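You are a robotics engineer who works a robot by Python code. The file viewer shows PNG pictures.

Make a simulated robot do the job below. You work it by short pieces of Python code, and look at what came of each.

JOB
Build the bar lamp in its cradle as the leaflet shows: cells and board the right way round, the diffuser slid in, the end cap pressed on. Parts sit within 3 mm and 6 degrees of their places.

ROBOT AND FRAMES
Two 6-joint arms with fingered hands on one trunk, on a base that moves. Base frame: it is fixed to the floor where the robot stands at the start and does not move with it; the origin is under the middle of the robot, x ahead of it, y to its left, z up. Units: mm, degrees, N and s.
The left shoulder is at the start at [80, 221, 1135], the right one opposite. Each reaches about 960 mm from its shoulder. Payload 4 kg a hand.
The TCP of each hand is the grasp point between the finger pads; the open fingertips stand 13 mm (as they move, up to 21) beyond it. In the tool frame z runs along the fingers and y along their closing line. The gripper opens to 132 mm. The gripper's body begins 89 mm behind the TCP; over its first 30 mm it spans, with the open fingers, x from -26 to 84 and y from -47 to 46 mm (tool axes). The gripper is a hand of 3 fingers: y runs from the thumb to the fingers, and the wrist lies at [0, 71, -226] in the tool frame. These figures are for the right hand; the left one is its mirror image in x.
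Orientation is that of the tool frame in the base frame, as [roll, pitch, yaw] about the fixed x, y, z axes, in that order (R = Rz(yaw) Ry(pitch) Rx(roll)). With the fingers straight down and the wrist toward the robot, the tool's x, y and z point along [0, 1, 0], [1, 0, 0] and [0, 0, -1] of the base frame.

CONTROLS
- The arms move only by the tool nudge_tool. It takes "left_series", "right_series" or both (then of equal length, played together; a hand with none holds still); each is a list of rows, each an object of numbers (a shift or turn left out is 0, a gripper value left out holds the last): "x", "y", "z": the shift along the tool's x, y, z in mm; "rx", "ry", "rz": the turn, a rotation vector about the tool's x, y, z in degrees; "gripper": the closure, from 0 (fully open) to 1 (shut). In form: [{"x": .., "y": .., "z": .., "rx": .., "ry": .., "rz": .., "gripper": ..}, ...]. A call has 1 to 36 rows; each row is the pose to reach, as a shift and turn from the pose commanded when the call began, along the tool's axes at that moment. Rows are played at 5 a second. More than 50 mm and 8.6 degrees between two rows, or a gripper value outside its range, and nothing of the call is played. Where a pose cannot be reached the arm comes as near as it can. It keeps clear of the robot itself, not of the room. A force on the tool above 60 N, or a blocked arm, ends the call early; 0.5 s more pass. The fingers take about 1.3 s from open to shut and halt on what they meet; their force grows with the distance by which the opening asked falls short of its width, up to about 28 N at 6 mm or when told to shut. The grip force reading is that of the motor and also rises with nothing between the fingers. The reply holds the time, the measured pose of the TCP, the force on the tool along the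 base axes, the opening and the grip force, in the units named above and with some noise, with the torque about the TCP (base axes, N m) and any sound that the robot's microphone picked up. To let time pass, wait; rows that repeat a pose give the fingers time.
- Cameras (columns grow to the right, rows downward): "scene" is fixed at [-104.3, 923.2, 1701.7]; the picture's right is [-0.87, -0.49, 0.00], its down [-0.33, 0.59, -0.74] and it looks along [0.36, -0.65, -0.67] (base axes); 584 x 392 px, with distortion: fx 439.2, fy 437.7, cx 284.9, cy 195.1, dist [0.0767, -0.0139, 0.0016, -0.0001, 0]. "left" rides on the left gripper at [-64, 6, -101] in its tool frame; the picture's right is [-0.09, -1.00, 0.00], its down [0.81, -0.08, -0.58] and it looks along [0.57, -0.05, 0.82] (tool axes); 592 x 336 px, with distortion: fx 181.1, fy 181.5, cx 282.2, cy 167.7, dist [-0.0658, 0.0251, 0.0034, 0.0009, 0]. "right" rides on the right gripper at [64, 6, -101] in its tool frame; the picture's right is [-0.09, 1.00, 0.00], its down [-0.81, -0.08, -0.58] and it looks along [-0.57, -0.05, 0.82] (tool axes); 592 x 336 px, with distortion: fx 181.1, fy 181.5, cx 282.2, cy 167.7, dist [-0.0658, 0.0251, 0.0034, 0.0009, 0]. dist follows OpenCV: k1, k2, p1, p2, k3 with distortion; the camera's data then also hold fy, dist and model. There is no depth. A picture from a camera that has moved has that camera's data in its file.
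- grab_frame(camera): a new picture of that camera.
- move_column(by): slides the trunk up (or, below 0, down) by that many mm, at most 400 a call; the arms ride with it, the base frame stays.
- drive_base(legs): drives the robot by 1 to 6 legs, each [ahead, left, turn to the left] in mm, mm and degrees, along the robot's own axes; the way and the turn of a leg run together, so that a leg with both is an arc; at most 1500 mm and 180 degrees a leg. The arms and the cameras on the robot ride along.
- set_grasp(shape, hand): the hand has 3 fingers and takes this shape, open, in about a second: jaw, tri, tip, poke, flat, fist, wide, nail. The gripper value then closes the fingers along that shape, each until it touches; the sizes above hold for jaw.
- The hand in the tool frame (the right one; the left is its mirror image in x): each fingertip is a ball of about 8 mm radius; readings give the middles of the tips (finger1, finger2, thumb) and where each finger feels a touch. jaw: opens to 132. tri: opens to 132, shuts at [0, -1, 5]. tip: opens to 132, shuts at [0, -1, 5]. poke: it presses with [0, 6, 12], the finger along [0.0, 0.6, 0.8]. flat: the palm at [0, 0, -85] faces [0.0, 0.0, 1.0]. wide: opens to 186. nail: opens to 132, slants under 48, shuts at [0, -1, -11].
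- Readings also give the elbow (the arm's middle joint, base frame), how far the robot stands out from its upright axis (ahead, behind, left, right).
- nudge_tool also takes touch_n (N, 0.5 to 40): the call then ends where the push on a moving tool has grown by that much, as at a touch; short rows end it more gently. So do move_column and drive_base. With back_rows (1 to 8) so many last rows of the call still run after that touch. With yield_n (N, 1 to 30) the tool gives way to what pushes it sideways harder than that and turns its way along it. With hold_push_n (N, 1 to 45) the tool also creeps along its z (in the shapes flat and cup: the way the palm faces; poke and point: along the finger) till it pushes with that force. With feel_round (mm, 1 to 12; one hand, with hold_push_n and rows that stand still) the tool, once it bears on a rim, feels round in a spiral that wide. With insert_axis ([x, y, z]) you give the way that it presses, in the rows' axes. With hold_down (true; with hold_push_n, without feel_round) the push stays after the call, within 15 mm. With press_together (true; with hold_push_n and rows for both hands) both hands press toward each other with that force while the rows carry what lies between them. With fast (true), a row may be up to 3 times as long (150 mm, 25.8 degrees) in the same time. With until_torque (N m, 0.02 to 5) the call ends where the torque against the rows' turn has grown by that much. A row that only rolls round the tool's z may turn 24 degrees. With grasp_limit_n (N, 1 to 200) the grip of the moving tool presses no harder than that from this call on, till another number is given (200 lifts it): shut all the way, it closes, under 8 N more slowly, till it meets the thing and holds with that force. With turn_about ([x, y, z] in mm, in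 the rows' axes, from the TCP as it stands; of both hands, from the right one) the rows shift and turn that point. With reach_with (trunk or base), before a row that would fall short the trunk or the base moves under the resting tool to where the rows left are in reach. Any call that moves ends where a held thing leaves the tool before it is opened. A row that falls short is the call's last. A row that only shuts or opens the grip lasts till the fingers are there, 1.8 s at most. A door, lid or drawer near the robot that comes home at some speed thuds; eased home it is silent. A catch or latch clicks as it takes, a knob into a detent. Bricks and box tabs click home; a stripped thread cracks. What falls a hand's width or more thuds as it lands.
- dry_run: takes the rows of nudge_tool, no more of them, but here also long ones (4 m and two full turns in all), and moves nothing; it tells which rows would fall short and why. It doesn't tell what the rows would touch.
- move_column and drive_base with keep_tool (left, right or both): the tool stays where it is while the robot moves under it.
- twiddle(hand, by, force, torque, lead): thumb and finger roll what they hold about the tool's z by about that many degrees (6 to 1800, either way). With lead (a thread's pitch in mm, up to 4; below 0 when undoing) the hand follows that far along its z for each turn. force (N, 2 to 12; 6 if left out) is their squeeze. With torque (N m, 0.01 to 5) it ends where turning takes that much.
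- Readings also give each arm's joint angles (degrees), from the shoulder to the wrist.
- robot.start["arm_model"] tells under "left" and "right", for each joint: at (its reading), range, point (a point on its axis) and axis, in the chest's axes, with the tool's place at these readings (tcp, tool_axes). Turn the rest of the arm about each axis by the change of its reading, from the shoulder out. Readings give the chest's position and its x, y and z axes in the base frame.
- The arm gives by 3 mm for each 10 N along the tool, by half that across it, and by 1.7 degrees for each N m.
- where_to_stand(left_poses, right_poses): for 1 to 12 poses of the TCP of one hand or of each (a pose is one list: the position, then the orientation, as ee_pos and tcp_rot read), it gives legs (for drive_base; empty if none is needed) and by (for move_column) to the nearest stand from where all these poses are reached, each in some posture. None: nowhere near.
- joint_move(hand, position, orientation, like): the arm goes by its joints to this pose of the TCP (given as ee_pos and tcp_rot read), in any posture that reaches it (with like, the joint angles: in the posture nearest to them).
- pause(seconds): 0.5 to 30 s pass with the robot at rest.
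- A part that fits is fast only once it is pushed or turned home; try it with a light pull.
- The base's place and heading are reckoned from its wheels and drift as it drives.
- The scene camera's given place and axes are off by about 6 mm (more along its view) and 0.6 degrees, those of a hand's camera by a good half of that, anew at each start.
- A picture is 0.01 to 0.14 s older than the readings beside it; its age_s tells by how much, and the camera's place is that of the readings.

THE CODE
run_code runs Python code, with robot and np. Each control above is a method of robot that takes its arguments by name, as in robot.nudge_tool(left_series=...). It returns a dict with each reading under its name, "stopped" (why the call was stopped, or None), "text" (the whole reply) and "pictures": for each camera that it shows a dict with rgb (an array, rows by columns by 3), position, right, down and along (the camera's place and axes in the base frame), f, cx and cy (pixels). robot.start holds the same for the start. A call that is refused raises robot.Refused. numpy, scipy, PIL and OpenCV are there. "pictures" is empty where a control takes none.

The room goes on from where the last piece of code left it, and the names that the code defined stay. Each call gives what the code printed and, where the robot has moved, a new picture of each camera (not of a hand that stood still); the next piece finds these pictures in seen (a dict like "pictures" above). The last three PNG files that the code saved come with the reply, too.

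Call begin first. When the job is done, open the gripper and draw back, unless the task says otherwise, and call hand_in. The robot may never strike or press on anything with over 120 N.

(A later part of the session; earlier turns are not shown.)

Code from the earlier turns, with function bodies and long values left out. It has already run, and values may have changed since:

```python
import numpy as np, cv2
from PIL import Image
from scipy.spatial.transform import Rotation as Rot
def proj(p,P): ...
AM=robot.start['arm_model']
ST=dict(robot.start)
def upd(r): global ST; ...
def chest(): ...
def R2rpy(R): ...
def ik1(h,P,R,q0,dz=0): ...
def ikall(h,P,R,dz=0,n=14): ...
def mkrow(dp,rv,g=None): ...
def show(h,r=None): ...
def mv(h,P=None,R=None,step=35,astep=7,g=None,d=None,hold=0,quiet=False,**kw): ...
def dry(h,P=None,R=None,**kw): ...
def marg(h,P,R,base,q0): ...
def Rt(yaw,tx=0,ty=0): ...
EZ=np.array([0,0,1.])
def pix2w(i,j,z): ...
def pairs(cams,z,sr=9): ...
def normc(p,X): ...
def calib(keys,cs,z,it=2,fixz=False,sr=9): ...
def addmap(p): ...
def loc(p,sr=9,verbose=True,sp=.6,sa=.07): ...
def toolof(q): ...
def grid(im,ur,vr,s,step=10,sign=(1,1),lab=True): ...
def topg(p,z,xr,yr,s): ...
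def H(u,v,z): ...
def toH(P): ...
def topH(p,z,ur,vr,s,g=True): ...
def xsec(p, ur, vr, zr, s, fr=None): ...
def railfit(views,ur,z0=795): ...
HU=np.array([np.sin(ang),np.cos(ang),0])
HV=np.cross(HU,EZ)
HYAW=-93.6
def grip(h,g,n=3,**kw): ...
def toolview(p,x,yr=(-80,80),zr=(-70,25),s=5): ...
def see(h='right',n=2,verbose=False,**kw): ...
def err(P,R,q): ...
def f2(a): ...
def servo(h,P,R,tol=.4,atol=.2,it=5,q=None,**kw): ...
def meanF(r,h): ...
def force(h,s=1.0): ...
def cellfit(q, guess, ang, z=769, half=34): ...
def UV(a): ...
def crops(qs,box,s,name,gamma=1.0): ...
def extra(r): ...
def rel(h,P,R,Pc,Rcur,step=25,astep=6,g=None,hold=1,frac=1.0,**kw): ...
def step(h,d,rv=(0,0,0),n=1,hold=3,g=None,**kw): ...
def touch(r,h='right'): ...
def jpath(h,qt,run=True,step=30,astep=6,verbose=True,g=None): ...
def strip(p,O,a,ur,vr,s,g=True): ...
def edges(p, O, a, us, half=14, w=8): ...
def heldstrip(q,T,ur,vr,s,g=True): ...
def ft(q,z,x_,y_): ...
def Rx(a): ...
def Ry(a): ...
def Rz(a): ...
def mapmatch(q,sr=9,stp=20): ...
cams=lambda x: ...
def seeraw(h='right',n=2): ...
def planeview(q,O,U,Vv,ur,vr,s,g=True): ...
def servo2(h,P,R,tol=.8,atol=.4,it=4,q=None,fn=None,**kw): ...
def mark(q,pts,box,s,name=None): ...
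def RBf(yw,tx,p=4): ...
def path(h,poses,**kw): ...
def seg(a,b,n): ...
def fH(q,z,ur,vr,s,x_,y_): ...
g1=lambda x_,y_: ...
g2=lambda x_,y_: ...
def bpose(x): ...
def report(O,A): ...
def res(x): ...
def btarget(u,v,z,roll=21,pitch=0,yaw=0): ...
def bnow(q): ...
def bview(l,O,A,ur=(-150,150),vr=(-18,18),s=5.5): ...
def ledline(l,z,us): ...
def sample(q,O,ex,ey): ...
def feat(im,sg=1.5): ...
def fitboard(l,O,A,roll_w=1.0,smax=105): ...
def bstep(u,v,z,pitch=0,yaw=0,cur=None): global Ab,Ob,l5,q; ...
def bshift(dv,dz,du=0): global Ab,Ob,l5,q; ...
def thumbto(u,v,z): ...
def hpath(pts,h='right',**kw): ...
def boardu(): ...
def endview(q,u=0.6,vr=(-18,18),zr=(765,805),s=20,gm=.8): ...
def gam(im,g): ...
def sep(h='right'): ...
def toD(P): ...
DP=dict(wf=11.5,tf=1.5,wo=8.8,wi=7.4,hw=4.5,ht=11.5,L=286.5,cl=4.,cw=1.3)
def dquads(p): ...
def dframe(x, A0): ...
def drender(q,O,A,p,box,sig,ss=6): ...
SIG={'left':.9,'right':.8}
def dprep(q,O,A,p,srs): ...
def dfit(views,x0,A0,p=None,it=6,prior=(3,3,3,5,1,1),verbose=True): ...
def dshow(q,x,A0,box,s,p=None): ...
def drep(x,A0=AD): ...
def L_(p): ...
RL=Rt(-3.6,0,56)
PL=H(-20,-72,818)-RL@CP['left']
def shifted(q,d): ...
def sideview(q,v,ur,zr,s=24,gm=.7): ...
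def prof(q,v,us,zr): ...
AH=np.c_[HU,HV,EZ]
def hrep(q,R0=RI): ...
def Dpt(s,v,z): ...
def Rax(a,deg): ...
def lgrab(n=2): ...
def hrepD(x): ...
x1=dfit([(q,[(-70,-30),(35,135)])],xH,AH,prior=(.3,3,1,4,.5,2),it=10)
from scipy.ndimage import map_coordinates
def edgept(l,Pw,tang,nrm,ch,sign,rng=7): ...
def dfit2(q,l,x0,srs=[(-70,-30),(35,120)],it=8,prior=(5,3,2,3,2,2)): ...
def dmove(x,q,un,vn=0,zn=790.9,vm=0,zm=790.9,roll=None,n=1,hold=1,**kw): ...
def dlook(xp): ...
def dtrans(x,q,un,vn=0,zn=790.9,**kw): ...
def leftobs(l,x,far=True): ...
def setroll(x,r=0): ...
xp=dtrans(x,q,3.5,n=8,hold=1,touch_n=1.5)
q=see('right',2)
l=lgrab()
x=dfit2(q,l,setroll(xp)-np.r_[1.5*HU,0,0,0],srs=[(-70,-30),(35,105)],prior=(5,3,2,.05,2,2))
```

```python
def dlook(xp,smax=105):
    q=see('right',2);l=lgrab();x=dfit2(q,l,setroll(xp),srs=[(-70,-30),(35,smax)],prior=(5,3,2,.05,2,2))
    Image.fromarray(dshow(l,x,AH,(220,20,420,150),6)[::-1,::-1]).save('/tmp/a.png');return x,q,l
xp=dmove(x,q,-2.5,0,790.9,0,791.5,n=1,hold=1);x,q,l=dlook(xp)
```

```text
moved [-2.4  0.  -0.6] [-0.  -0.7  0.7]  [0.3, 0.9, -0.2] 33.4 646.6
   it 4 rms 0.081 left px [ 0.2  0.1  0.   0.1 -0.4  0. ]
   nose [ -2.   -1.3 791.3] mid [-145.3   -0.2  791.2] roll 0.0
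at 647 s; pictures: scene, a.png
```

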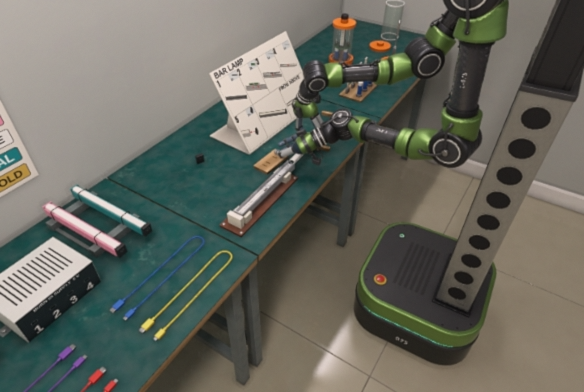

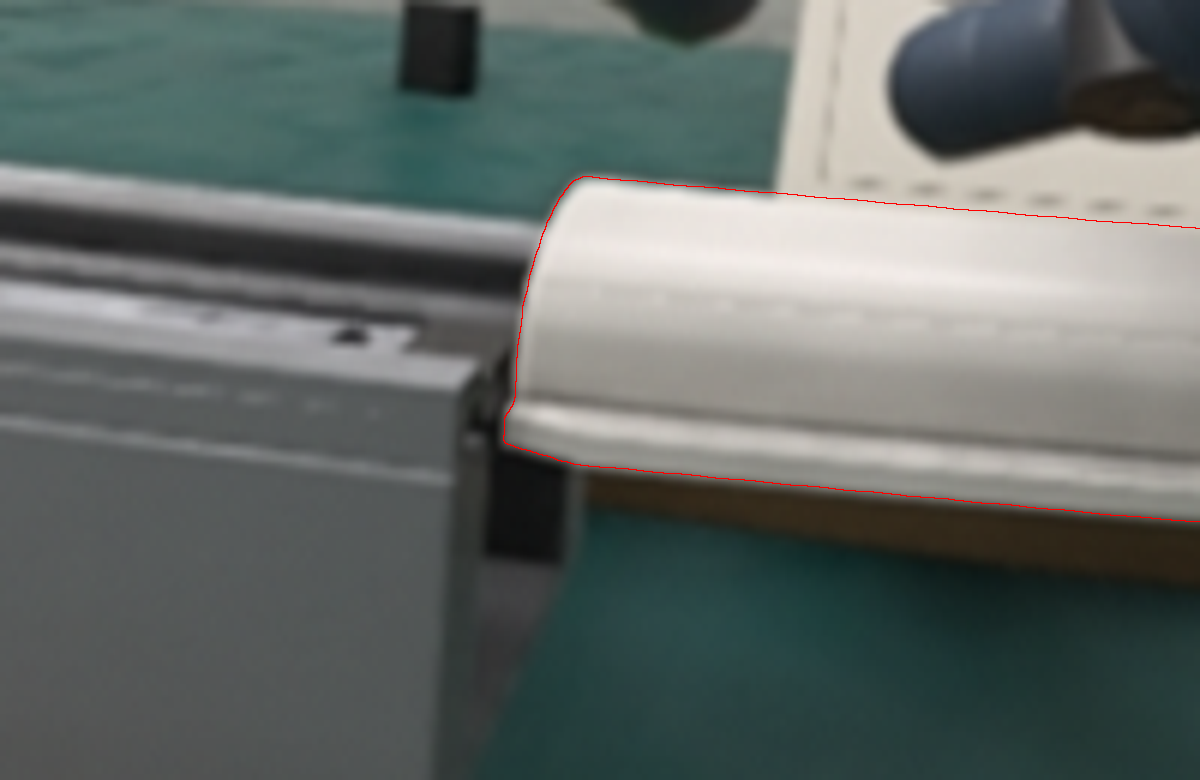

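```python
r=hpath([(0.5,1.3,-.3),(1.5,1.4,-.4),(2.5,1.4,-.4),(3.5,1.4,-.4),(4.5,1.4,-.4),(5.5,1.4,-.4),(5.5,1.4,-.4)],touch_n=1.8)
x,q,l=dlook(x+np.r_[4*HU+1.3*HV,0,0,0]);print(force('right',.5))
```

```text
['stopped in row 6 (right hand): the held thing left the tool; the commanded pose is now the measured one'] [] None [0.8, 0.1, -1.1]
   it 7 rms 0.312 left px [ 3.8 -0.7 -0.4 -0.2  0.4  8.3]
   nose [ 17.    6.9 789.9] mid [-126.2    4.1  789.3] roll -0.0
[-0.3 -0.5 -0.1]
at 649 s; pictures: scene, right, a.png
```

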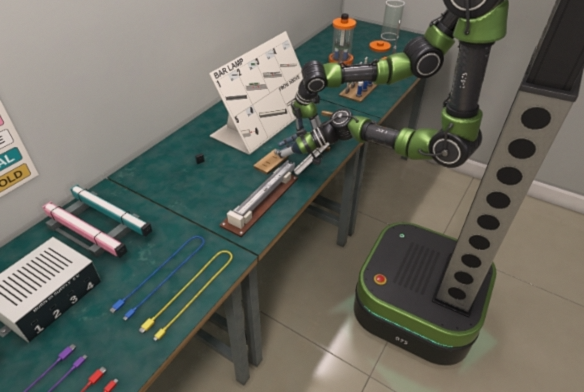

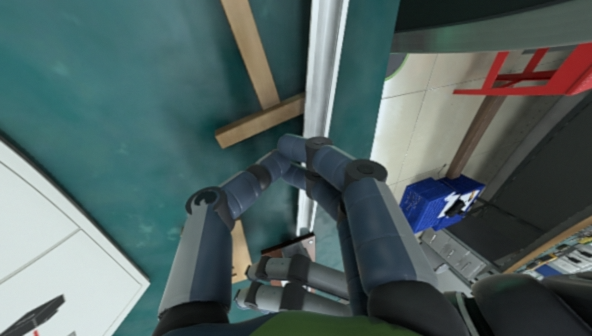

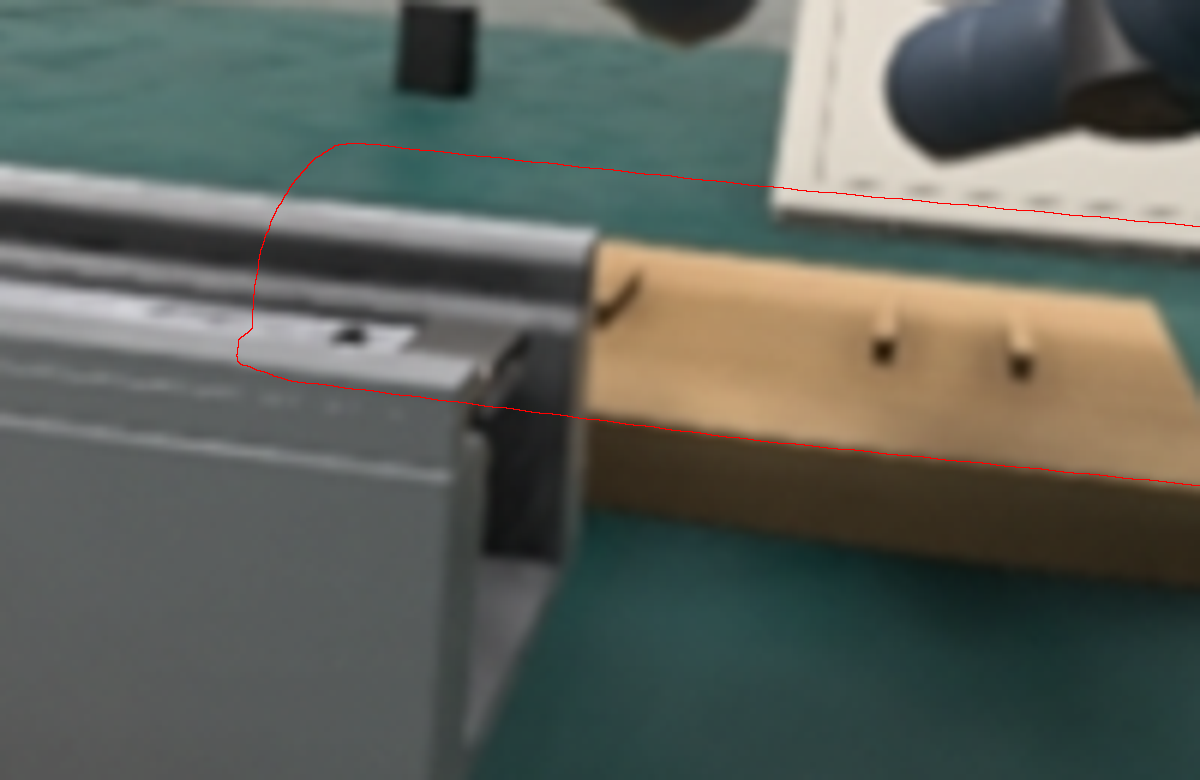

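```python
mv('right',H(-215,10,850),Rt(HYAW,0),g=0.3)
mv('left',PL+[0,20,70],RL)
mv('left',[440,-110,850],Rt(-60,0,30),g=0.0)
q=see('right',3,True);l=see('left',3,True)
Image.fromarray(topg(q,760,(360,520),(-420,-40),3.5)).save('/tmp/a.png')
Image.fromarray(l['rgb'][::-1,::-1]).resize((1184,672),Image.BICUBIC).save('/tmp/b.png')
```

```text
right pos [439.1, -298.2, 850.7] rot [179.9, 0.0, -93.6] F [0.0, -0.6, -0.4] T [-0.01, -0.02, -0.01] open 92.5 grip 0.2 q [-35.9, 7.8, 0.0, 95.7, -25.2, -72.4, -139.6] 
   > right joints allow a turn about the tool's z of: [70.0, -20.0]
left pos [486.5, -78.8, 886.3] rot [179.6, -56.0, -3.4] F [0.1, -0.9, -0.6] T [0.01, -0.01, -0.02] open 12.7 grip 0.0 q [-7.2, -16.1, 0.0, 109.5, -55.8, -55.3, -47.3] 
   > left joints allow a turn about the tool's z of: [60.0, -270.0]
left pos [441.5, -109.8, 848.9] rot [-179.4, -29.8, -60.5] F [-0.5, -0.2, -0.4] T [0.0, -0.02, 0.0] open 131.6 grip 0.1 q [10.1, -11.6, 0.0, 111.2, 10.2, -51.6, -152.0] 
   > left joints allow a turn about the tool's z of: [10.0, -100.0]
loc n 61 med 0.08 dpos [0.73, 0.07, -0.6] drot [0.02, -0.03, -0.0]
loc n 17 med 0.12 dpos [0.8, 0.58, -0.31] drot [-0.01, 0.03, -0.01]
at 654 s; pictures: scene, right, left, a.png, b.png
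```

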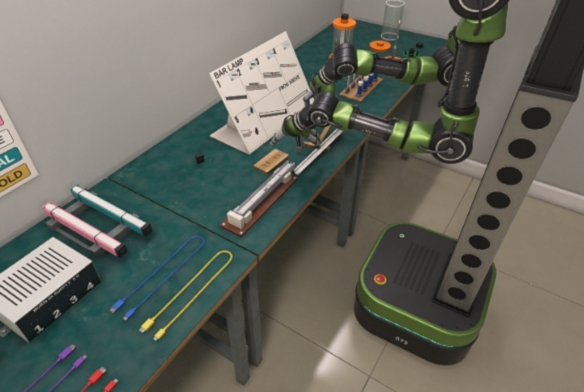

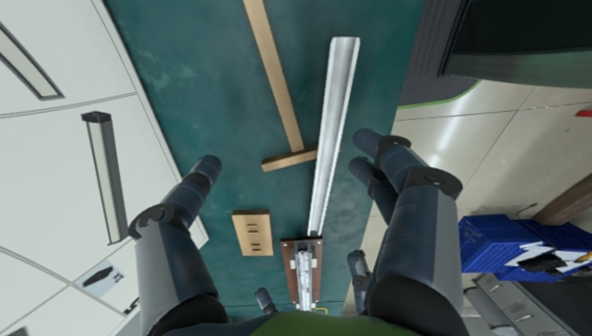

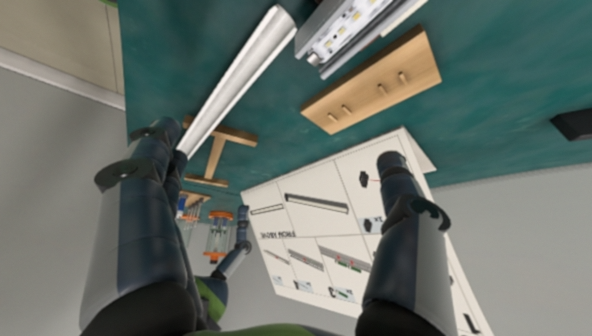

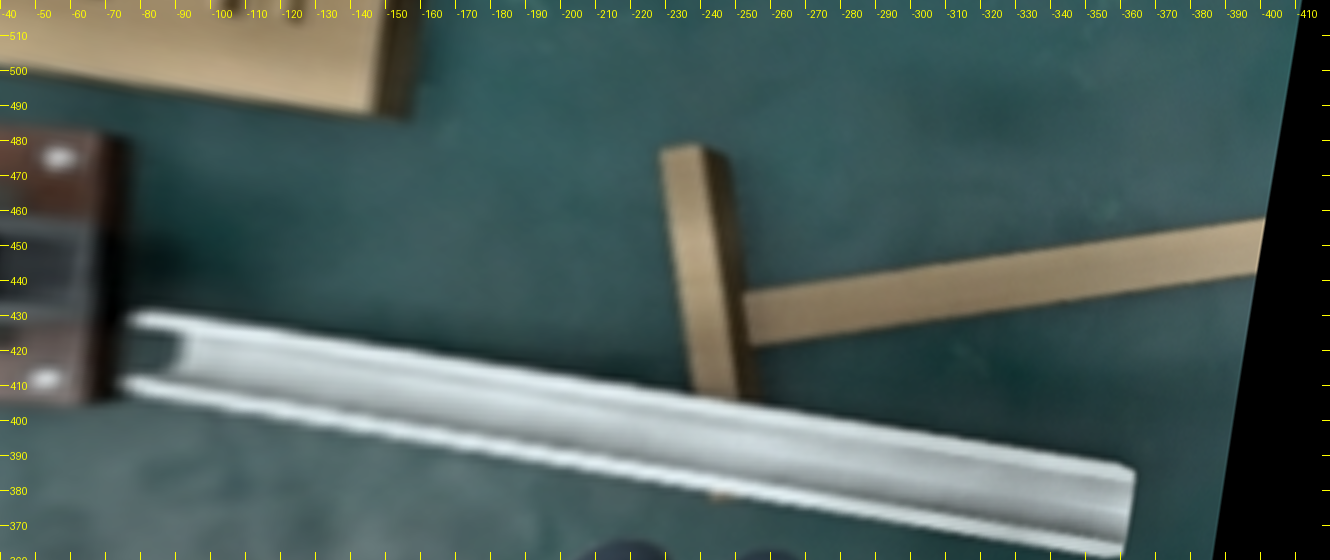

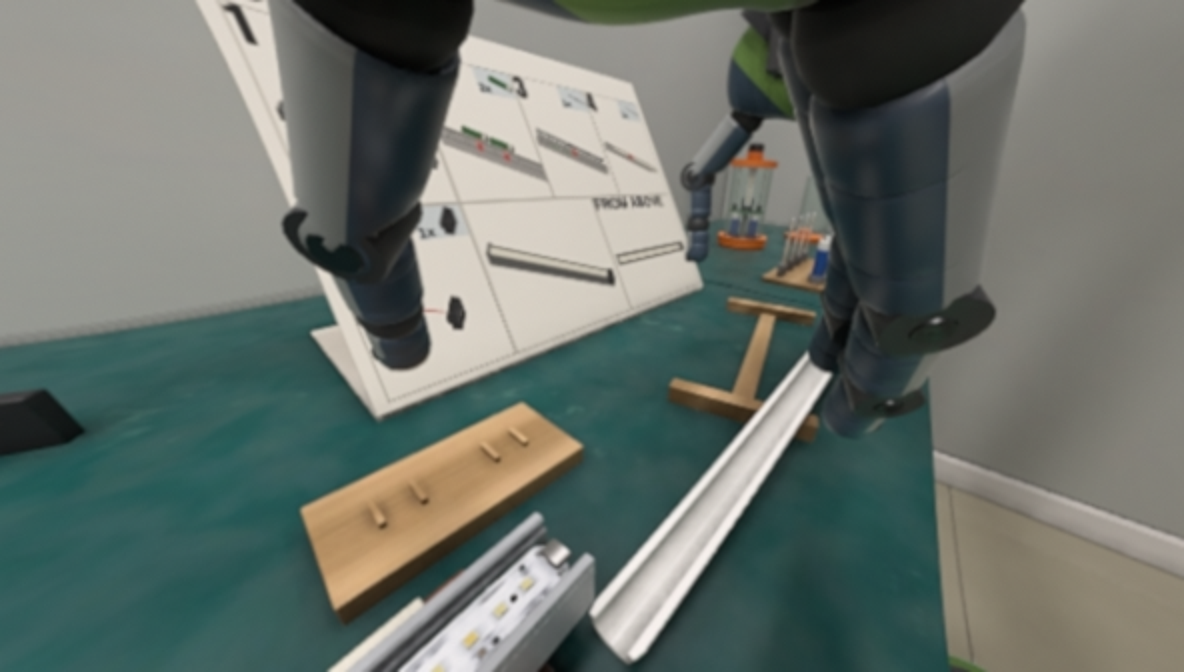

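```python
a0=np.array([420-381,-80+358,-24.]);a0/=np.linalg.norm(a0);v0=np.cross(a0,EZ);v0/=np.linalg.norm(v0);z0=np.cross(v0,a0)
AU=np.c_[a0,-v0,-z0]   # upside down: model z (arch) points down
xU=np.r_[400,-219,773.5,0,0,0]
xU=dfit([(q,[(-147,-40),(0,147)]),(l,[(20,140)])],xU,AU,it=14,prior=(5,5,5,15,3,3))
O,A=dframe(xU,AU);print(O,A.round(3),xU[3:],'nose',O+A@[143.25,0,0],'tail',O+A@[-143.25,0,0],'arch bottom nose',O+A@[143.25,0,11.2])
Image.fromarray(dshow(q,xU,AU,(280,20,380,260),4)).save('/tmp/a.png');Image.fromarray(dshow(l,xU,AU,(160,0,320,170),5)).save('/tmp/b.png')
print(AM['left']['range'],ST['trunk travel left (down, up)'],ST['chest position'])
```

```text
it 4 rms 0.143 2420
[ 400.6 -221.1  774.5] [[ 0.1 -1.  -0. ]
 [ 1.   0.1 -0.1]
 [-0.1 -0.  -1. ]] [ 0.4 -0.   0.2] nose [419.9 -79.7 762.2] tail [ 381.3 -362.5  786.8] arch bottom nose [419.8 -80.6 751. ]
[[-107.0, 107.0], [-66.0, 124.0], [0.0, 0.0], [2.0, 147.0], [-164.0, 164.0], [-115.0, 115.0], [-172.0, 172.0]] [-654.0, 186.0] [-57.9, -322.2, 1401.3]
at 654 s; pictures: a.png, b.png
```

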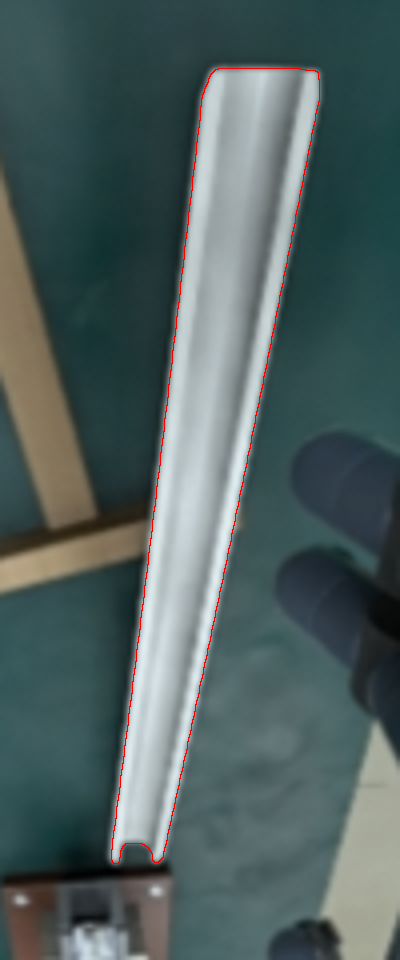

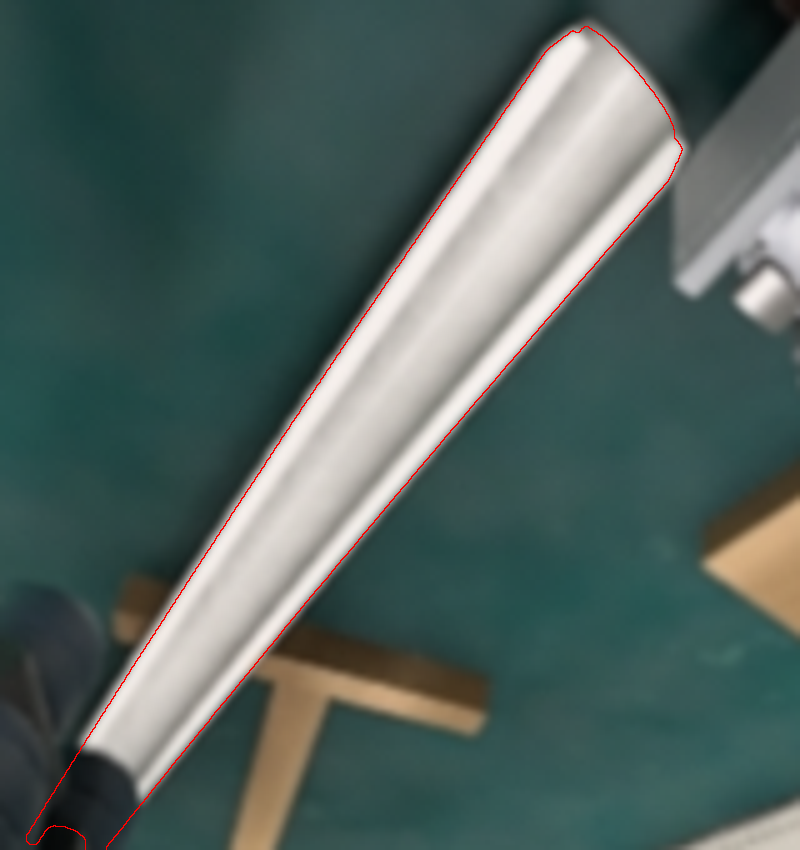

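```python
OU,AUf=dframe(xU,AU);aa=AUf[:,0];ww=-AUf[:,2];nn=np.cross(aa,ww);nn*=np.sign(nn[0]);print(aa,ww,nn)
def Rside(n,w,phi,fingers_up=True):
    c,s=np.cos(np.radians(phi)),np.sin(np.radians(phi));z=n*c-w*s;y=(w*c+n*s)*(1 if fingers_up else -1);return np.c_[np.cross(y,z),y,z]
RP=Rside(nn,ww,30);Pmid=OU-116*aa-6.3*nn-4.55*ww;PP=Pmid-4.6*RP[:,2];print(PP,R2rpy(RP))
def seqs(sgn):
    L=[(PP-40*RP[:,2]+[0,0,5],RP),(PP,RP),(PP+[0,30,130],RP)]
    R15=Rside(HV,EZ,15)
    for k in range(0,7): L.append((np.array([400,-290+k*25,910.]),R15@Rot.from_euler('z',sgn*30*k,degrees=True).as_matrix()))
    return L
print('nose dir after +90 roll',(Rside(HV,EZ,15)@Rot.from_euler('z',90,degrees=True).as_matrix())@(RP.T@aa))
c0,_=chest()
def run_seq(h,L,base,starts):
    best=(-1,None)
    for q0 in starts:
        qs=[];m=999
        for P,R in L:
            mm,q0=marg(h,P,R,base,q0);m=min(m,mm);qs.append(q0)
            if m<0: break
        if m>best[0]: best=(m,qs)
    return best
for base in [(-250,-450,1300),(-350,-450,1200),(-350,-350,1200),(-250,-350,1300),(-350,-550,1200),(-300,-450,1100)]:
    L=seqs(1);st=ikall('left',L[0][0]-(np.array(base)-c0),L[0][1],n=8)
    m,qs=run_seq('left',L,base,st);print(base,[s.round().tolist() for s in st],m,None if qs is None else qs[-1].round())
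```

```text
[ 0.1  1.  -0.1] [0.  0.1 1. ] [ 1.  -0.1  0. ]
[ 374.8 -334.4  782.1] [119.7   4.9  82.2]
nose dir after +90 roll [ 0.3 -0.   1. ]
(-250, -450, 1300) [[-10.0, -3.0, 0.0, 108.0, 4.0, -85.0, 3.0]] -1 None
(-350, -450, 1200) [[-8.0, 16.0, 0.0, 102.0, 5.0, -98.0, 2.0]] 3 [  14.   11.    0.   95.  -59.   18. -115.]
(-350, -350, 1200) [[-20.0, 19.0, 0.0, 97.0, 0.0, -96.0, 13.0]] 6 [   1.    9.    0.   98.  -26.    9. -153.]
(-250, -350, 1300) [[-24.0, 2.0, 0.0, 103.0, -1.0, -84.0, 18.0]] -1 None
(-350, -550, 1200) [[5.0, 16.0, 0.0, 103.0, 9.0, -99.0, -9.0]] 2 [  25.   16.    0.   88.  -65.   29. -106.]
(-300, -450, 1100) [] -1 None
at 654 s; pictures: none, as the robot has not moved
```

```python
import itertools,time
print(np.array(AM['left']['tool_axes']).shape, [np.round(np.array(AM['left']['tool_axes'])@np.array(a),2) for a in AM['left']['axis']][-1])
def seqs(psi,z,yend,x=400,hd=0):
    L=[(PP-40*RP[:,2]+[0,0,5],RP),(PP,RP),(PP+[0,30,130],RP)]
    Rp=Rax(EZ,hd)@Rside(HV,EZ,psi)
    for k in range(0,7): L.append((np.array([x,-290+k*(yend+290)/6,z]),Rp@Rot.from_euler('z',30*k,degrees=True).as_matrix()))
    return L
t0=time.time();res=[]
for base in itertools.product((-350,-280),(-400,-300,-220),(1200,1300)):
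    st=[np.array([-20,10,0,100,0,-90,15.])]
    for psi,z,yend in itertools.product((30,45),(920,1000),(-130,-250)):
        m,qs=run_seq('left',seqs(psi,z,yend),base,st)
        if m>5: res.append((m,base,psi,z,yend,qs[1].round().tolist(),qs[-1].round().tolist()))
res.sort(key=lambda r:-r[0])
for r in res[:20]: print(r)
print(time.time()-t0)
```

```text
(3, 3) [ 0.   0.6 -0.8]
(20, (-350, -220, 1300), 30, 920, -130, [-31.0, 32.0, 0.0, 56.0, -4.0, -68.0, 25.0], [-15.0, 12.0, 0.0, 90.0, -83.0, -11.0, -99.0])
(20, (-350, -220, 1300), 30, 920, -250, [-31.0, 32.0, 0.0, 56.0, -4.0, -68.0, 25.0], [-28.0, 19.0, 0.0, 80.0, -95.0, -24.0, -89.0])
(19, (-350, -300, 1300), 30, 920, -250, [-24.0, 25.0, 0.0, 68.0, -1.0, -72.0, 17.0], [-19.0, 14.0, 0.0, 87.0, -88.0, -16.0, -95.0])
(18, (-350, -400, 1300), 30, 920, -130, [-14.0, 19.0, 0.0, 77.0, 3.0, -75.0, 7.0], [8.0, 10.0, 0.0, 92.0, -99.0, 12.0, -79.0])
(18, (-350, -400, 1300), 30, 920, -250, [-14.0, 19.0, 0.0, 77.0, 3.0, -75.0, 7.0], [-7.0, 10.0, 0.0, 92.0, -60.0, -4.0, -120.0])
(17, (-350, -300, 1300), 30, 920, -130, [-24.0, 25.0, 0.0, 68.0, -1.0, -72.0, 17.0], [-5.0, 10.0, 0.0, 92.0, -26.0, -2.0, -154.0])
(13, (-280, -400, 1300), 30, 920, -130, [-16.0, 8.0, 0.0, 91.0, 2.0, -79.0, 9.0], [10.0, -0.0, 0.0, 104.0, -106.0, 14.0, -71.0])
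(13, (-280, -400, 1300), 30, 920, -250, [-16.0, 8.0, 0.0, 91.0, 2.0, -79.0, 9.0], [-8.0, -0.0, 0.0, 105.0, -50.0, -6.0, -131.0])
(13, (-280, -300, 1300), 30, 920, -130, [-27.0, 14.0, 0.0, 84.0, -2.0, -77.0, 21.0], [-5.0, -1.0, 0.0, 105.0, -24.0, -5.0, -156.0])
(13, (-280, -300, 1300), 30, 920, -250, [-27.0, 14.0, 0.0, 84.0, -2.0, -77.0, 21.0], [-23.0, 4.0, 0.0, 100.0, -81.0, -19.0, -103.0])
(13, (-280, -220, 1300), 30, 920, -130, [-35.0, 21.0, 0.0, 74.0, -5.0, -75.0, 29.0], [-17.0, 2.0, 0.0, 102.0, -75.0, -14.0, -108.0])
(13, (-280, -220, 1300), 30, 920, -250, [-35.0, 21.0, 0.0, 74.0, -5.0, -75.0, 29.0], [-32.0, 9.0, 0.0, 93.0, -88.0, -28.0, -97.0])
(11, (-350, -220, 1300), 30, 1000, -250, [-31.0, 32.0, 0.0, 56.0, -4.0, -68.0, 25.0], [-28.0, 21.0, 0.0, 91.0, -68.0, -26.0, -119.0])
(10, (-350, -300, 1300), 30, 1000, -250, [-24.0, 25.0, 0.0, 68.0, -1.0, -72.0, 17.0], [-19.0, 16.0, 0.0, 98.0, -51.0, -20.0, -134.0])
(10, (-350, -220, 1300), 30, 1000, -130, [-31.0, 32.0, 0.0, 56.0, -4.0, -68.0, 25.0], [-15.0, 14.0, 0.0, 100.0, -39.0, -18.0, -145.0])
(9, (-350, -220, 1200), 30, 920, -250, [-31.0, 32.0, 0.0, 73.0, -4.0, -84.0, 24.0], [-28.0, 22.0, 0.0, 93.0, -63.0, -27.0, -125.0])
(9, (-350, -220, 1300), 45, 920, -250, [-31.0, 32.0, 0.0, 56.0, -4.0, -68.0, 25.0], [-27.0, 23.0, 0.0, 83.0, -49.0, -32.0, -133.0])
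(8, (-350, -220, 1200), 30, 920, -130, [-31.0, 32.0, 0.0, 73.0, -4.0, -84.0, 24.0], [-15.0, 15.0, 0.0, 102.0, -33.0, -20.0, -150.0])
(8, (-350, -220, 1300), 45, 920, -130, [-31.0, 32.0, 0.0, 56.0, -4.0, -68.0, 25.0], [-14.0, 16.0, 0.0, 93.0, -24.0, -27.0, -157.0])
(7, (-350, -400, 1300), 30, 1000, -130, [-14.0, 19.0, 0.0, 77.0, 3.0, -75.0, 7.0], [8.0, 13.0, 0.0, 102.0, -141.0, 19.0, -36.0])
14.255664825439453
at 654 s; pictures: none, as the robot has not moved
```

```python
def seqR(psi,z,yend,x=400,hd=0):
    a=Rax(EZ,hd)@HU;P0=np.array([x,yend,z])-80*a;ph=psi+30+12
    L=[(P0+[0,0,60],Rax(EZ,hd)@Rside(HV,EZ,ph,False)),(P0,Rax(EZ,hd)@Rside(HV,EZ,ph,False))]
    for f in (.33,.66,1): L.append((P0+(H(-150,0,850)-P0)*f,Rax(EZ,hd*(1-f))@Rside(HV,EZ,ph+(14-ph)*f,False)))
    L+=[(H(-135,0,798),Rside(HV,EZ,14,False)),(H(-32,0,798),Rside(HV,EZ,14,False))]
    return L
res=[]
for base in itertools.product((-350,-290),(-330,-260,-200),(1230,1300)):
    for psi,z,yend,hd in itertools.product((33,),(950,),(-180,-250),(0,-15)):
        m,qs=run_seq('left',seqs(psi,z,yend,hd=hd),base,[np.array([-20,10,0,100,0,-90,15.])])
        m2,qr=run_seq('right',seqR(psi,z,yend,hd=hd),base,[np.array([-20,30,0,60,-20,-60,-140.])])
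        if min(m,m2)>3: res.append((min(m,m2),m,m2,base,yend,hd,qs[-1].round().tolist(),[a.round().tolist() for a in (qr[1],qr[-2],qr[-1])]))
res.sort(key=lambda r:-r[0])
for r in res[:14]: print(r)
```

```text
at 654 s; pictures: none, as the robot has not moved
```

```python
print(np.abs(Rside(HV,EZ,75,False)-Rt(HYAW,15)).max())
for base in [(-350,-260,1300),(-250,-260,1300),(-350,-260,1150),(-300,-400,1200)]:
    print(base)
    for P,R in seqR(33,950,-220):
        s=ikall('right',P-(np.array(base)-c0),R,n=10);print('  ',P.round(),[a.round().tolist() for a in s])
```

```text
2.3592239273284576e-16
(-350, -260, 1300)
   [ 395. -300. 1010.] [[-19.0, 41.0, 0.0, 85.0, 161.0, 74.0, 19.0], [-19.0, 41.0, 0.0, 85.0, -19.0, -74.0, -161.0]]
   [ 395. -300.  950.] [[-19.0, 37.0, 0.0, 82.0, 160.0, 67.0, 22.0], [-19.0, 37.0, 0.0, 82.0, -20.0, -67.0, -158.0]]
   [ 407. -277.  917.] [[-24.0, 27.0, 0.0, 83.0, 140.0, 44.0, 39.0], [-24.0, 27.0, 0.0, 83.0, -40.0, -44.0, -141.0]]
   [ 420. -255.  884.] [[-27.0, 23.0, 0.0, 71.0, -94.0, -31.0, -89.0], [-27.0, 23.0, 0.0, 71.0, 86.0, 31.0, 91.0]]
   [ 433. -232.  850.] [[-29.0, 34.0, 0.0, 31.0, -145.0, -60.0, -35.0], [-29.0, 34.0, 0.0, 31.0, 35.0, 60.0, 145.0]]
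   [ 434. -217.  798.] []
   [ 440. -114.  798.] []
(-250, -260, 1300)
   [ 395. -300. 1010.] [[-23.0, 29.0, 0.0, 107.0, 158.0, 84.0, 18.0], [-23.0, 29.0, 0.0, 107.0, -22.0, -84.0, -162.0]]
   [ 395. -300.  950.] [[-23.0, 24.0, 0.0, 104.0, 158.0, 77.0, 22.0], [-23.0, 24.0, 0.0, 104.0, -22.0, -77.0, -158.0]]
   [ 407. -277.  917.] [[-29.0, 13.0, 0.0, 103.0, 139.0, 52.0, 38.0], [-29.0, 13.0, 0.0, 103.0, -41.0, -52.0, -142.0]]
   [ 420. -255.  884.] [[-33.0, 9.0, 0.0, 91.0, -86.0, -37.0, -99.0], [-33.0, 9.0, 0.0, 91.0, 94.0, 37.0, 81.0]]
   [ 433. -232.  850.] [[-36.0, 14.0, 0.0, 64.0, -135.0, -54.0, -50.0], [-36.0, 14.0, 0.0, 64.0, 45.0, 54.0, 130.0]]
   [ 434. -217.  798.] [[-37.0, 21.0, 0.0, 44.0, -140.0, -64.0, -41.0], [-37.0, 21.0, 0.0, 44.0, 40.0, 65.0, 139.0]]
   [ 440. -114.  798.] []
(-350, -260, 1150)
   [ 395. -300. 1010.] [[-19.0, 55.0, 0.0, 86.0, 161.0, 89.0, 14.0], [-19.0, 55.0, 0.0, 86.0, -19.0, -89.0, -166.0]]
   [ 395. -300.  950.] [[-19.0, 49.0, 0.0, 87.0, 161.0, 83.0, 16.0], [-19.0, 49.0, 0.0, 87.0, -19.0, -83.0, -164.0]]
   [ 407. -277.  917.] [[-24.0, 36.0, 0.0, 94.0, 149.0, 61.0, 24.0], [-24.0, 36.0, 0.0, 94.0, -31.0, -61.0, -156.0]]
   [ 420. -255.  884.] [[-27.0, 27.0, 0.0, 90.0, -59.0, -37.0, -130.0], [-27.0, 27.0, 0.0, 90.0, 121.0, 37.0, 50.0]]
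   [ 433. -232.  850.] [[-29.0, 25.0, 0.0, 72.0, -124.0, -36.0, -66.0], [-29.0, 25.0, 0.0, 72.0, 56.0, 36.0, 114.0]]
   [ 434. -217.  798.] [[-31.0, 27.0, 0.0, 60.0, -133.0, -44.0, -55.0], [-31.0, 27.0, 0.0, 60.0, 47.0, 44.0, 125.0]]
   [ 440. -114.  798.] [[-39.0, 45.0, 0.0, 30.0, -135.0, -58.0, -50.0], [-39.0, 45.0, 0.0, 30.0, 45.0, 58.0, 130.0]]
(-300, -400, 1200)
   [ 395. -300. 1010.] [[-34.0, 52.0, 0.0, 82.0, 150.0, 86.0, 26.0], [-34.0, 52.0, 0.0, 82.0, -30.0, -86.0, -154.0]]
   [ 395. -300.  950.] [[-34.0, 46.0, 0.0, 81.0, 150.0, 81.0, 29.0], [-34.0, 46.0, 0.0, 81.0, -30.0, -81.0, -151.0]]
   [ 407. -277.  917.] [[-39.0, 36.0, 0.0, 84.0, -48.0, -61.0, -138.0], [-39.0, 36.0, 0.0, 84.0, 132.0, 61.0, 42.0]]
   [ 420. -255.  884.] [[-42.0, 31.0, 0.0, 75.0, -82.0, -46.0, -107.0], [-42.0, 31.0, 0.0, 75.0, 98.0, 46.0, 73.0]]
   [ 433. -232.  850.] [[-44.0, 35.0, 0.0, 48.0, -128.0, -57.0, -61.0], [-44.0, 35.0, 0.0, 48.0, 52.0, 57.0, 119.0]]
   [ 434. -217.  798.] []
   [ 440. -114.  798.] []
at 654 s; pictures: none, as the robot has not moved
```

```python
mv('right',[440,-330,960],Rt(-110),g=0.6)
mv('left',[470,-40,980],Rt(-30,0,10))
r=upd(robot.drive_base(legs=[[-245,85,0]]));print(extra(r),ST['chest position'],ST['robot x, y, heading'])
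dry('right',[330,-560,1120],Rt(-135))
mv('right',[330,-560,1120],Rt(-135))
r=upd(robot.move_column(by=-120));print(extra(r),ST['chest position']);show('right');show('left')
qt,e=ik1('left',PP-70*RP[:,2]+[0,0,90],RP,[-31,20,0,75,-4,-78,27]);print(qt,e)
T=jpath('left',qt,run=False)
```

```text
right pos [437.7, -329.7, 958.8] rot [-179.9, 0.1, -110.0] F [0.1, 0.1, -1.6] T [0.0, -0.01, 0.02] open 52.7 grip 0.1 q [-34.3, 11.1, 0.0, 110.0, -31.5, -94.0, -135.8] 
   > right joints allow a turn about the tool's z of: [40.0, -40.0]
left pos [471.7, -39.6, 977.0] rot [179.4, -9.8, -29.8] F [-0.1, 0.5, -0.2] T [-0.02, 0.0, -0.01] open 131.6 grip 0.0 q [3.4, 6.6, 0.0, 119.1, -27.5, -93.9, -129.3] 
   > left joints allow a turn about the tool's z of: [40.0, -30.0]
[] [-307.7, -236.4, 1401.4] [-311.0, -236.8, -0.2]
every row is in reach
right fingertips at the last pose, as now bent (base frame): [[296.0, -544.0, 1116.0], [313.0, -527.0, 1116.0], [354.0, -585.0, 1117.0]]
right pos [327.7, -560.3, 1120.3] rot [179.9, 0.3, -134.9] F [-0.7, 0.1, -0.1] T [0.03, -0.05, 0.01] open 53.6 grip 0.0 q [5.6, 36.0, 0.0, 101.9, -24.3, -103.4, -154.0] 
   > right joints allow a turn about the tool's z of: [30.0, -20.0]
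[] [-308.6, -237.9, 1282.1]
right pos [327.4, -560.6, 1001.5] rot [179.9, 0.3, -134.9] F [-0.2, 0.1, 0.5] T [-0.01, -0.02, -0.01] open 53.6 grip 0.0 q [5.6, 36.1, 0.0, 101.9, -24.4, -103.4, -154.0] 
left pos [221.4, 42.6, 858.8] rot [179.9, -9.8, -30.1] F [0.4, 0.8, 0.1] T [0.02, -0.01, 0.0] open 131.6 grip 0.1 q [3.2, 6.6, 0.0, 119.3, -27.9, -93.9, -129.5] 
[-34.5  18.8   0.  101.5  -5.1 -99.9  26.2] 2.0546150513472832e-13
n 21 path [[219.0, 43.0, 861.0], [260.0, -27.0, 866.0], [292.0, -92.0, 877.0], [316.0, -152.0, 891.0], [332.0, -205.0, 905.0], [338.0, -249.0, 912.0], [333.0, -289.0, 913.0], [315.0, -323.0, 907.0]]
at 665 s; pictures: scene, right, left
```

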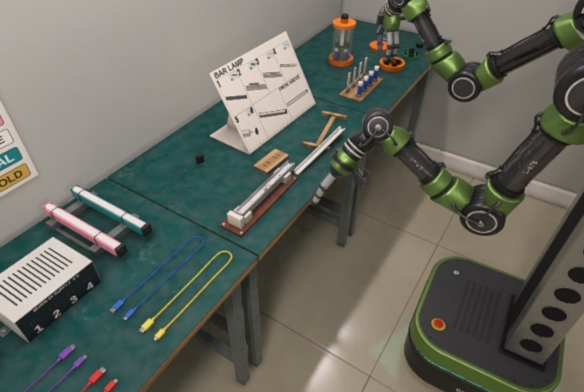

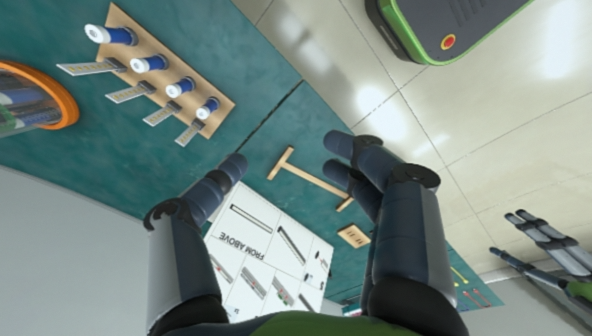

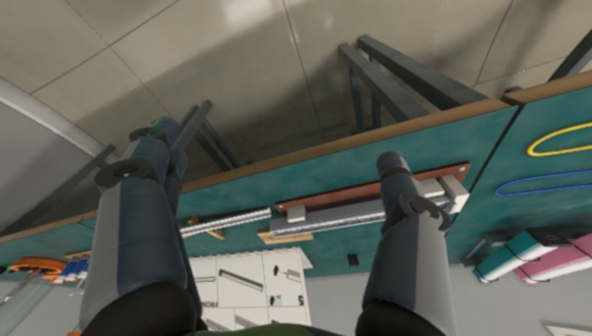

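```python
jpath('left',qt,g=0.7,verbose=False)
l=seeraw('left',2) if True else None
print(l['tool'][0],err(PP-70*RP[:,2]+[0,0,90],RP,l))
mv('left',PP-45*RP[:,2]+[0,0,15],RP,step=20,g=0.84,touch_n=5)
l=see('left',3,True);print(l['tool'][0],err(PP-45*RP[:,2]+[0,0,15],RP,l),ST['left_fingertips'])
Image.fromarray(dshow(l,xU,AU,(150,0,450,300),3)).save('/tmp/a.png')
```

```text
left pos [317.9, -319.9, 903.2] rot [119.6, 4.8, 82.2] F [-0.4, -0.4, -0.6] T [0.02, 0.02, 0.02] open 39.5 grip 0.1 q [-34.2, 18.7, 0.0, 101.7, -5.0, -99.8, 25.8] 
[ 318.2 -320.6  903.7] (array([-3.2, -2.7,  3. ]), array([-0. ,  0. ,  0.1]))
left pos [336.7, -330.4, 819.9] rot [119.6, 4.8, 82.2] F [-0.5, -0.3, -0.3] T [0.0, 0.02, 0.03] open 22.2 grip 0.1 q [-33.8, 17.9, 0.0, 88.2, -4.8, -85.5, 26.6] 
   > left joints allow a turn about the tool's z of: [210.0, -130.0]
loc: few 4
[ 337.2 -330.7  819.9] (array([-0.9,  3.5, -0.6]), array([-0.,  0., -0.])) [[-12.1, 18.5, 5.4], [11.7, 17.7, 4.7], [0.2, -20.3, 3.4]]
at 674 s; pictures: scene, left, a.png
```

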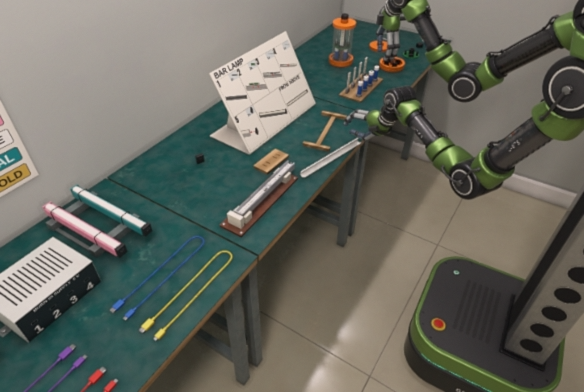

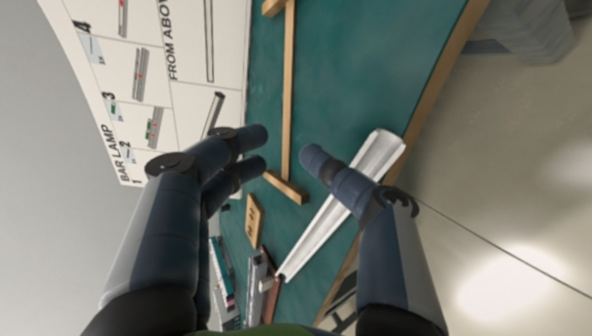

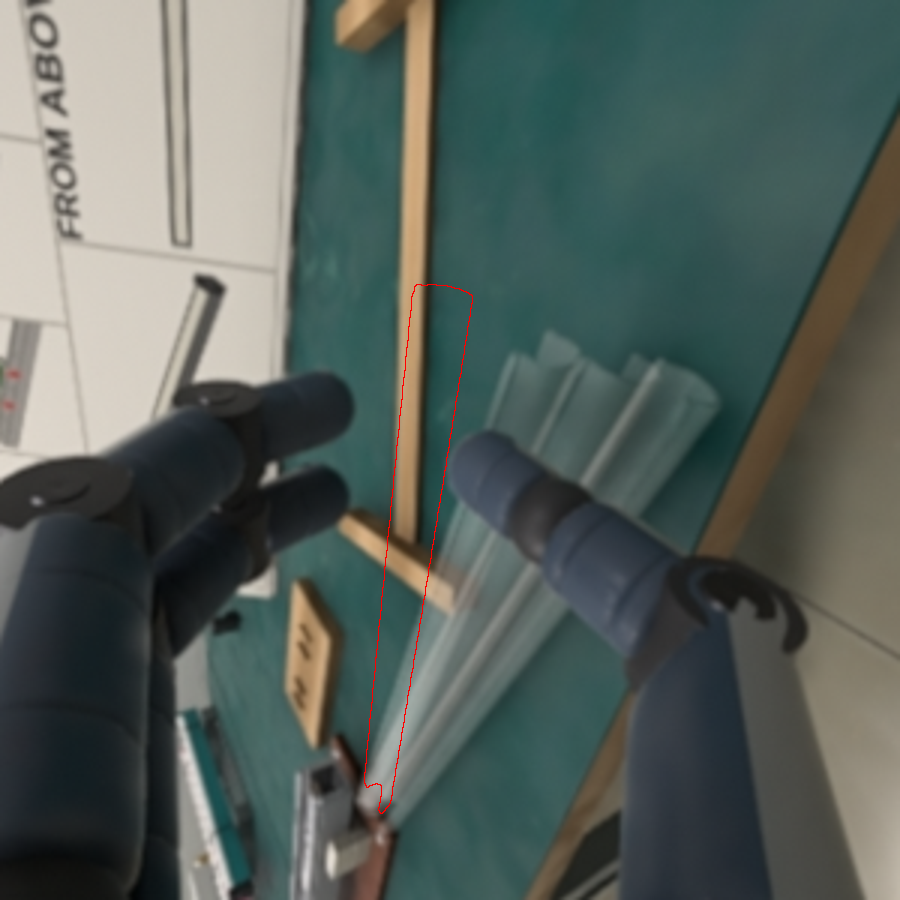

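```python
la=seeraw('left',1);print(force('left',1.0),ST['time_s']);lb=seeraw('left',1);print(force('left',1.0));l=seeraw('left',2)
crops([la,lb,l],(250,100,450,310),2.3,'/tmp/a.png')
Image.fromarray(topg(l,758,(280,460),(-420,-40),3.5)).save('/tmp/b.png')
```

```text
[ 0.1 -0.  -0.3] 676.1
[-0.  -0.1 -0. ]
at 677 s; pictures: scene, a.png, b.png
```

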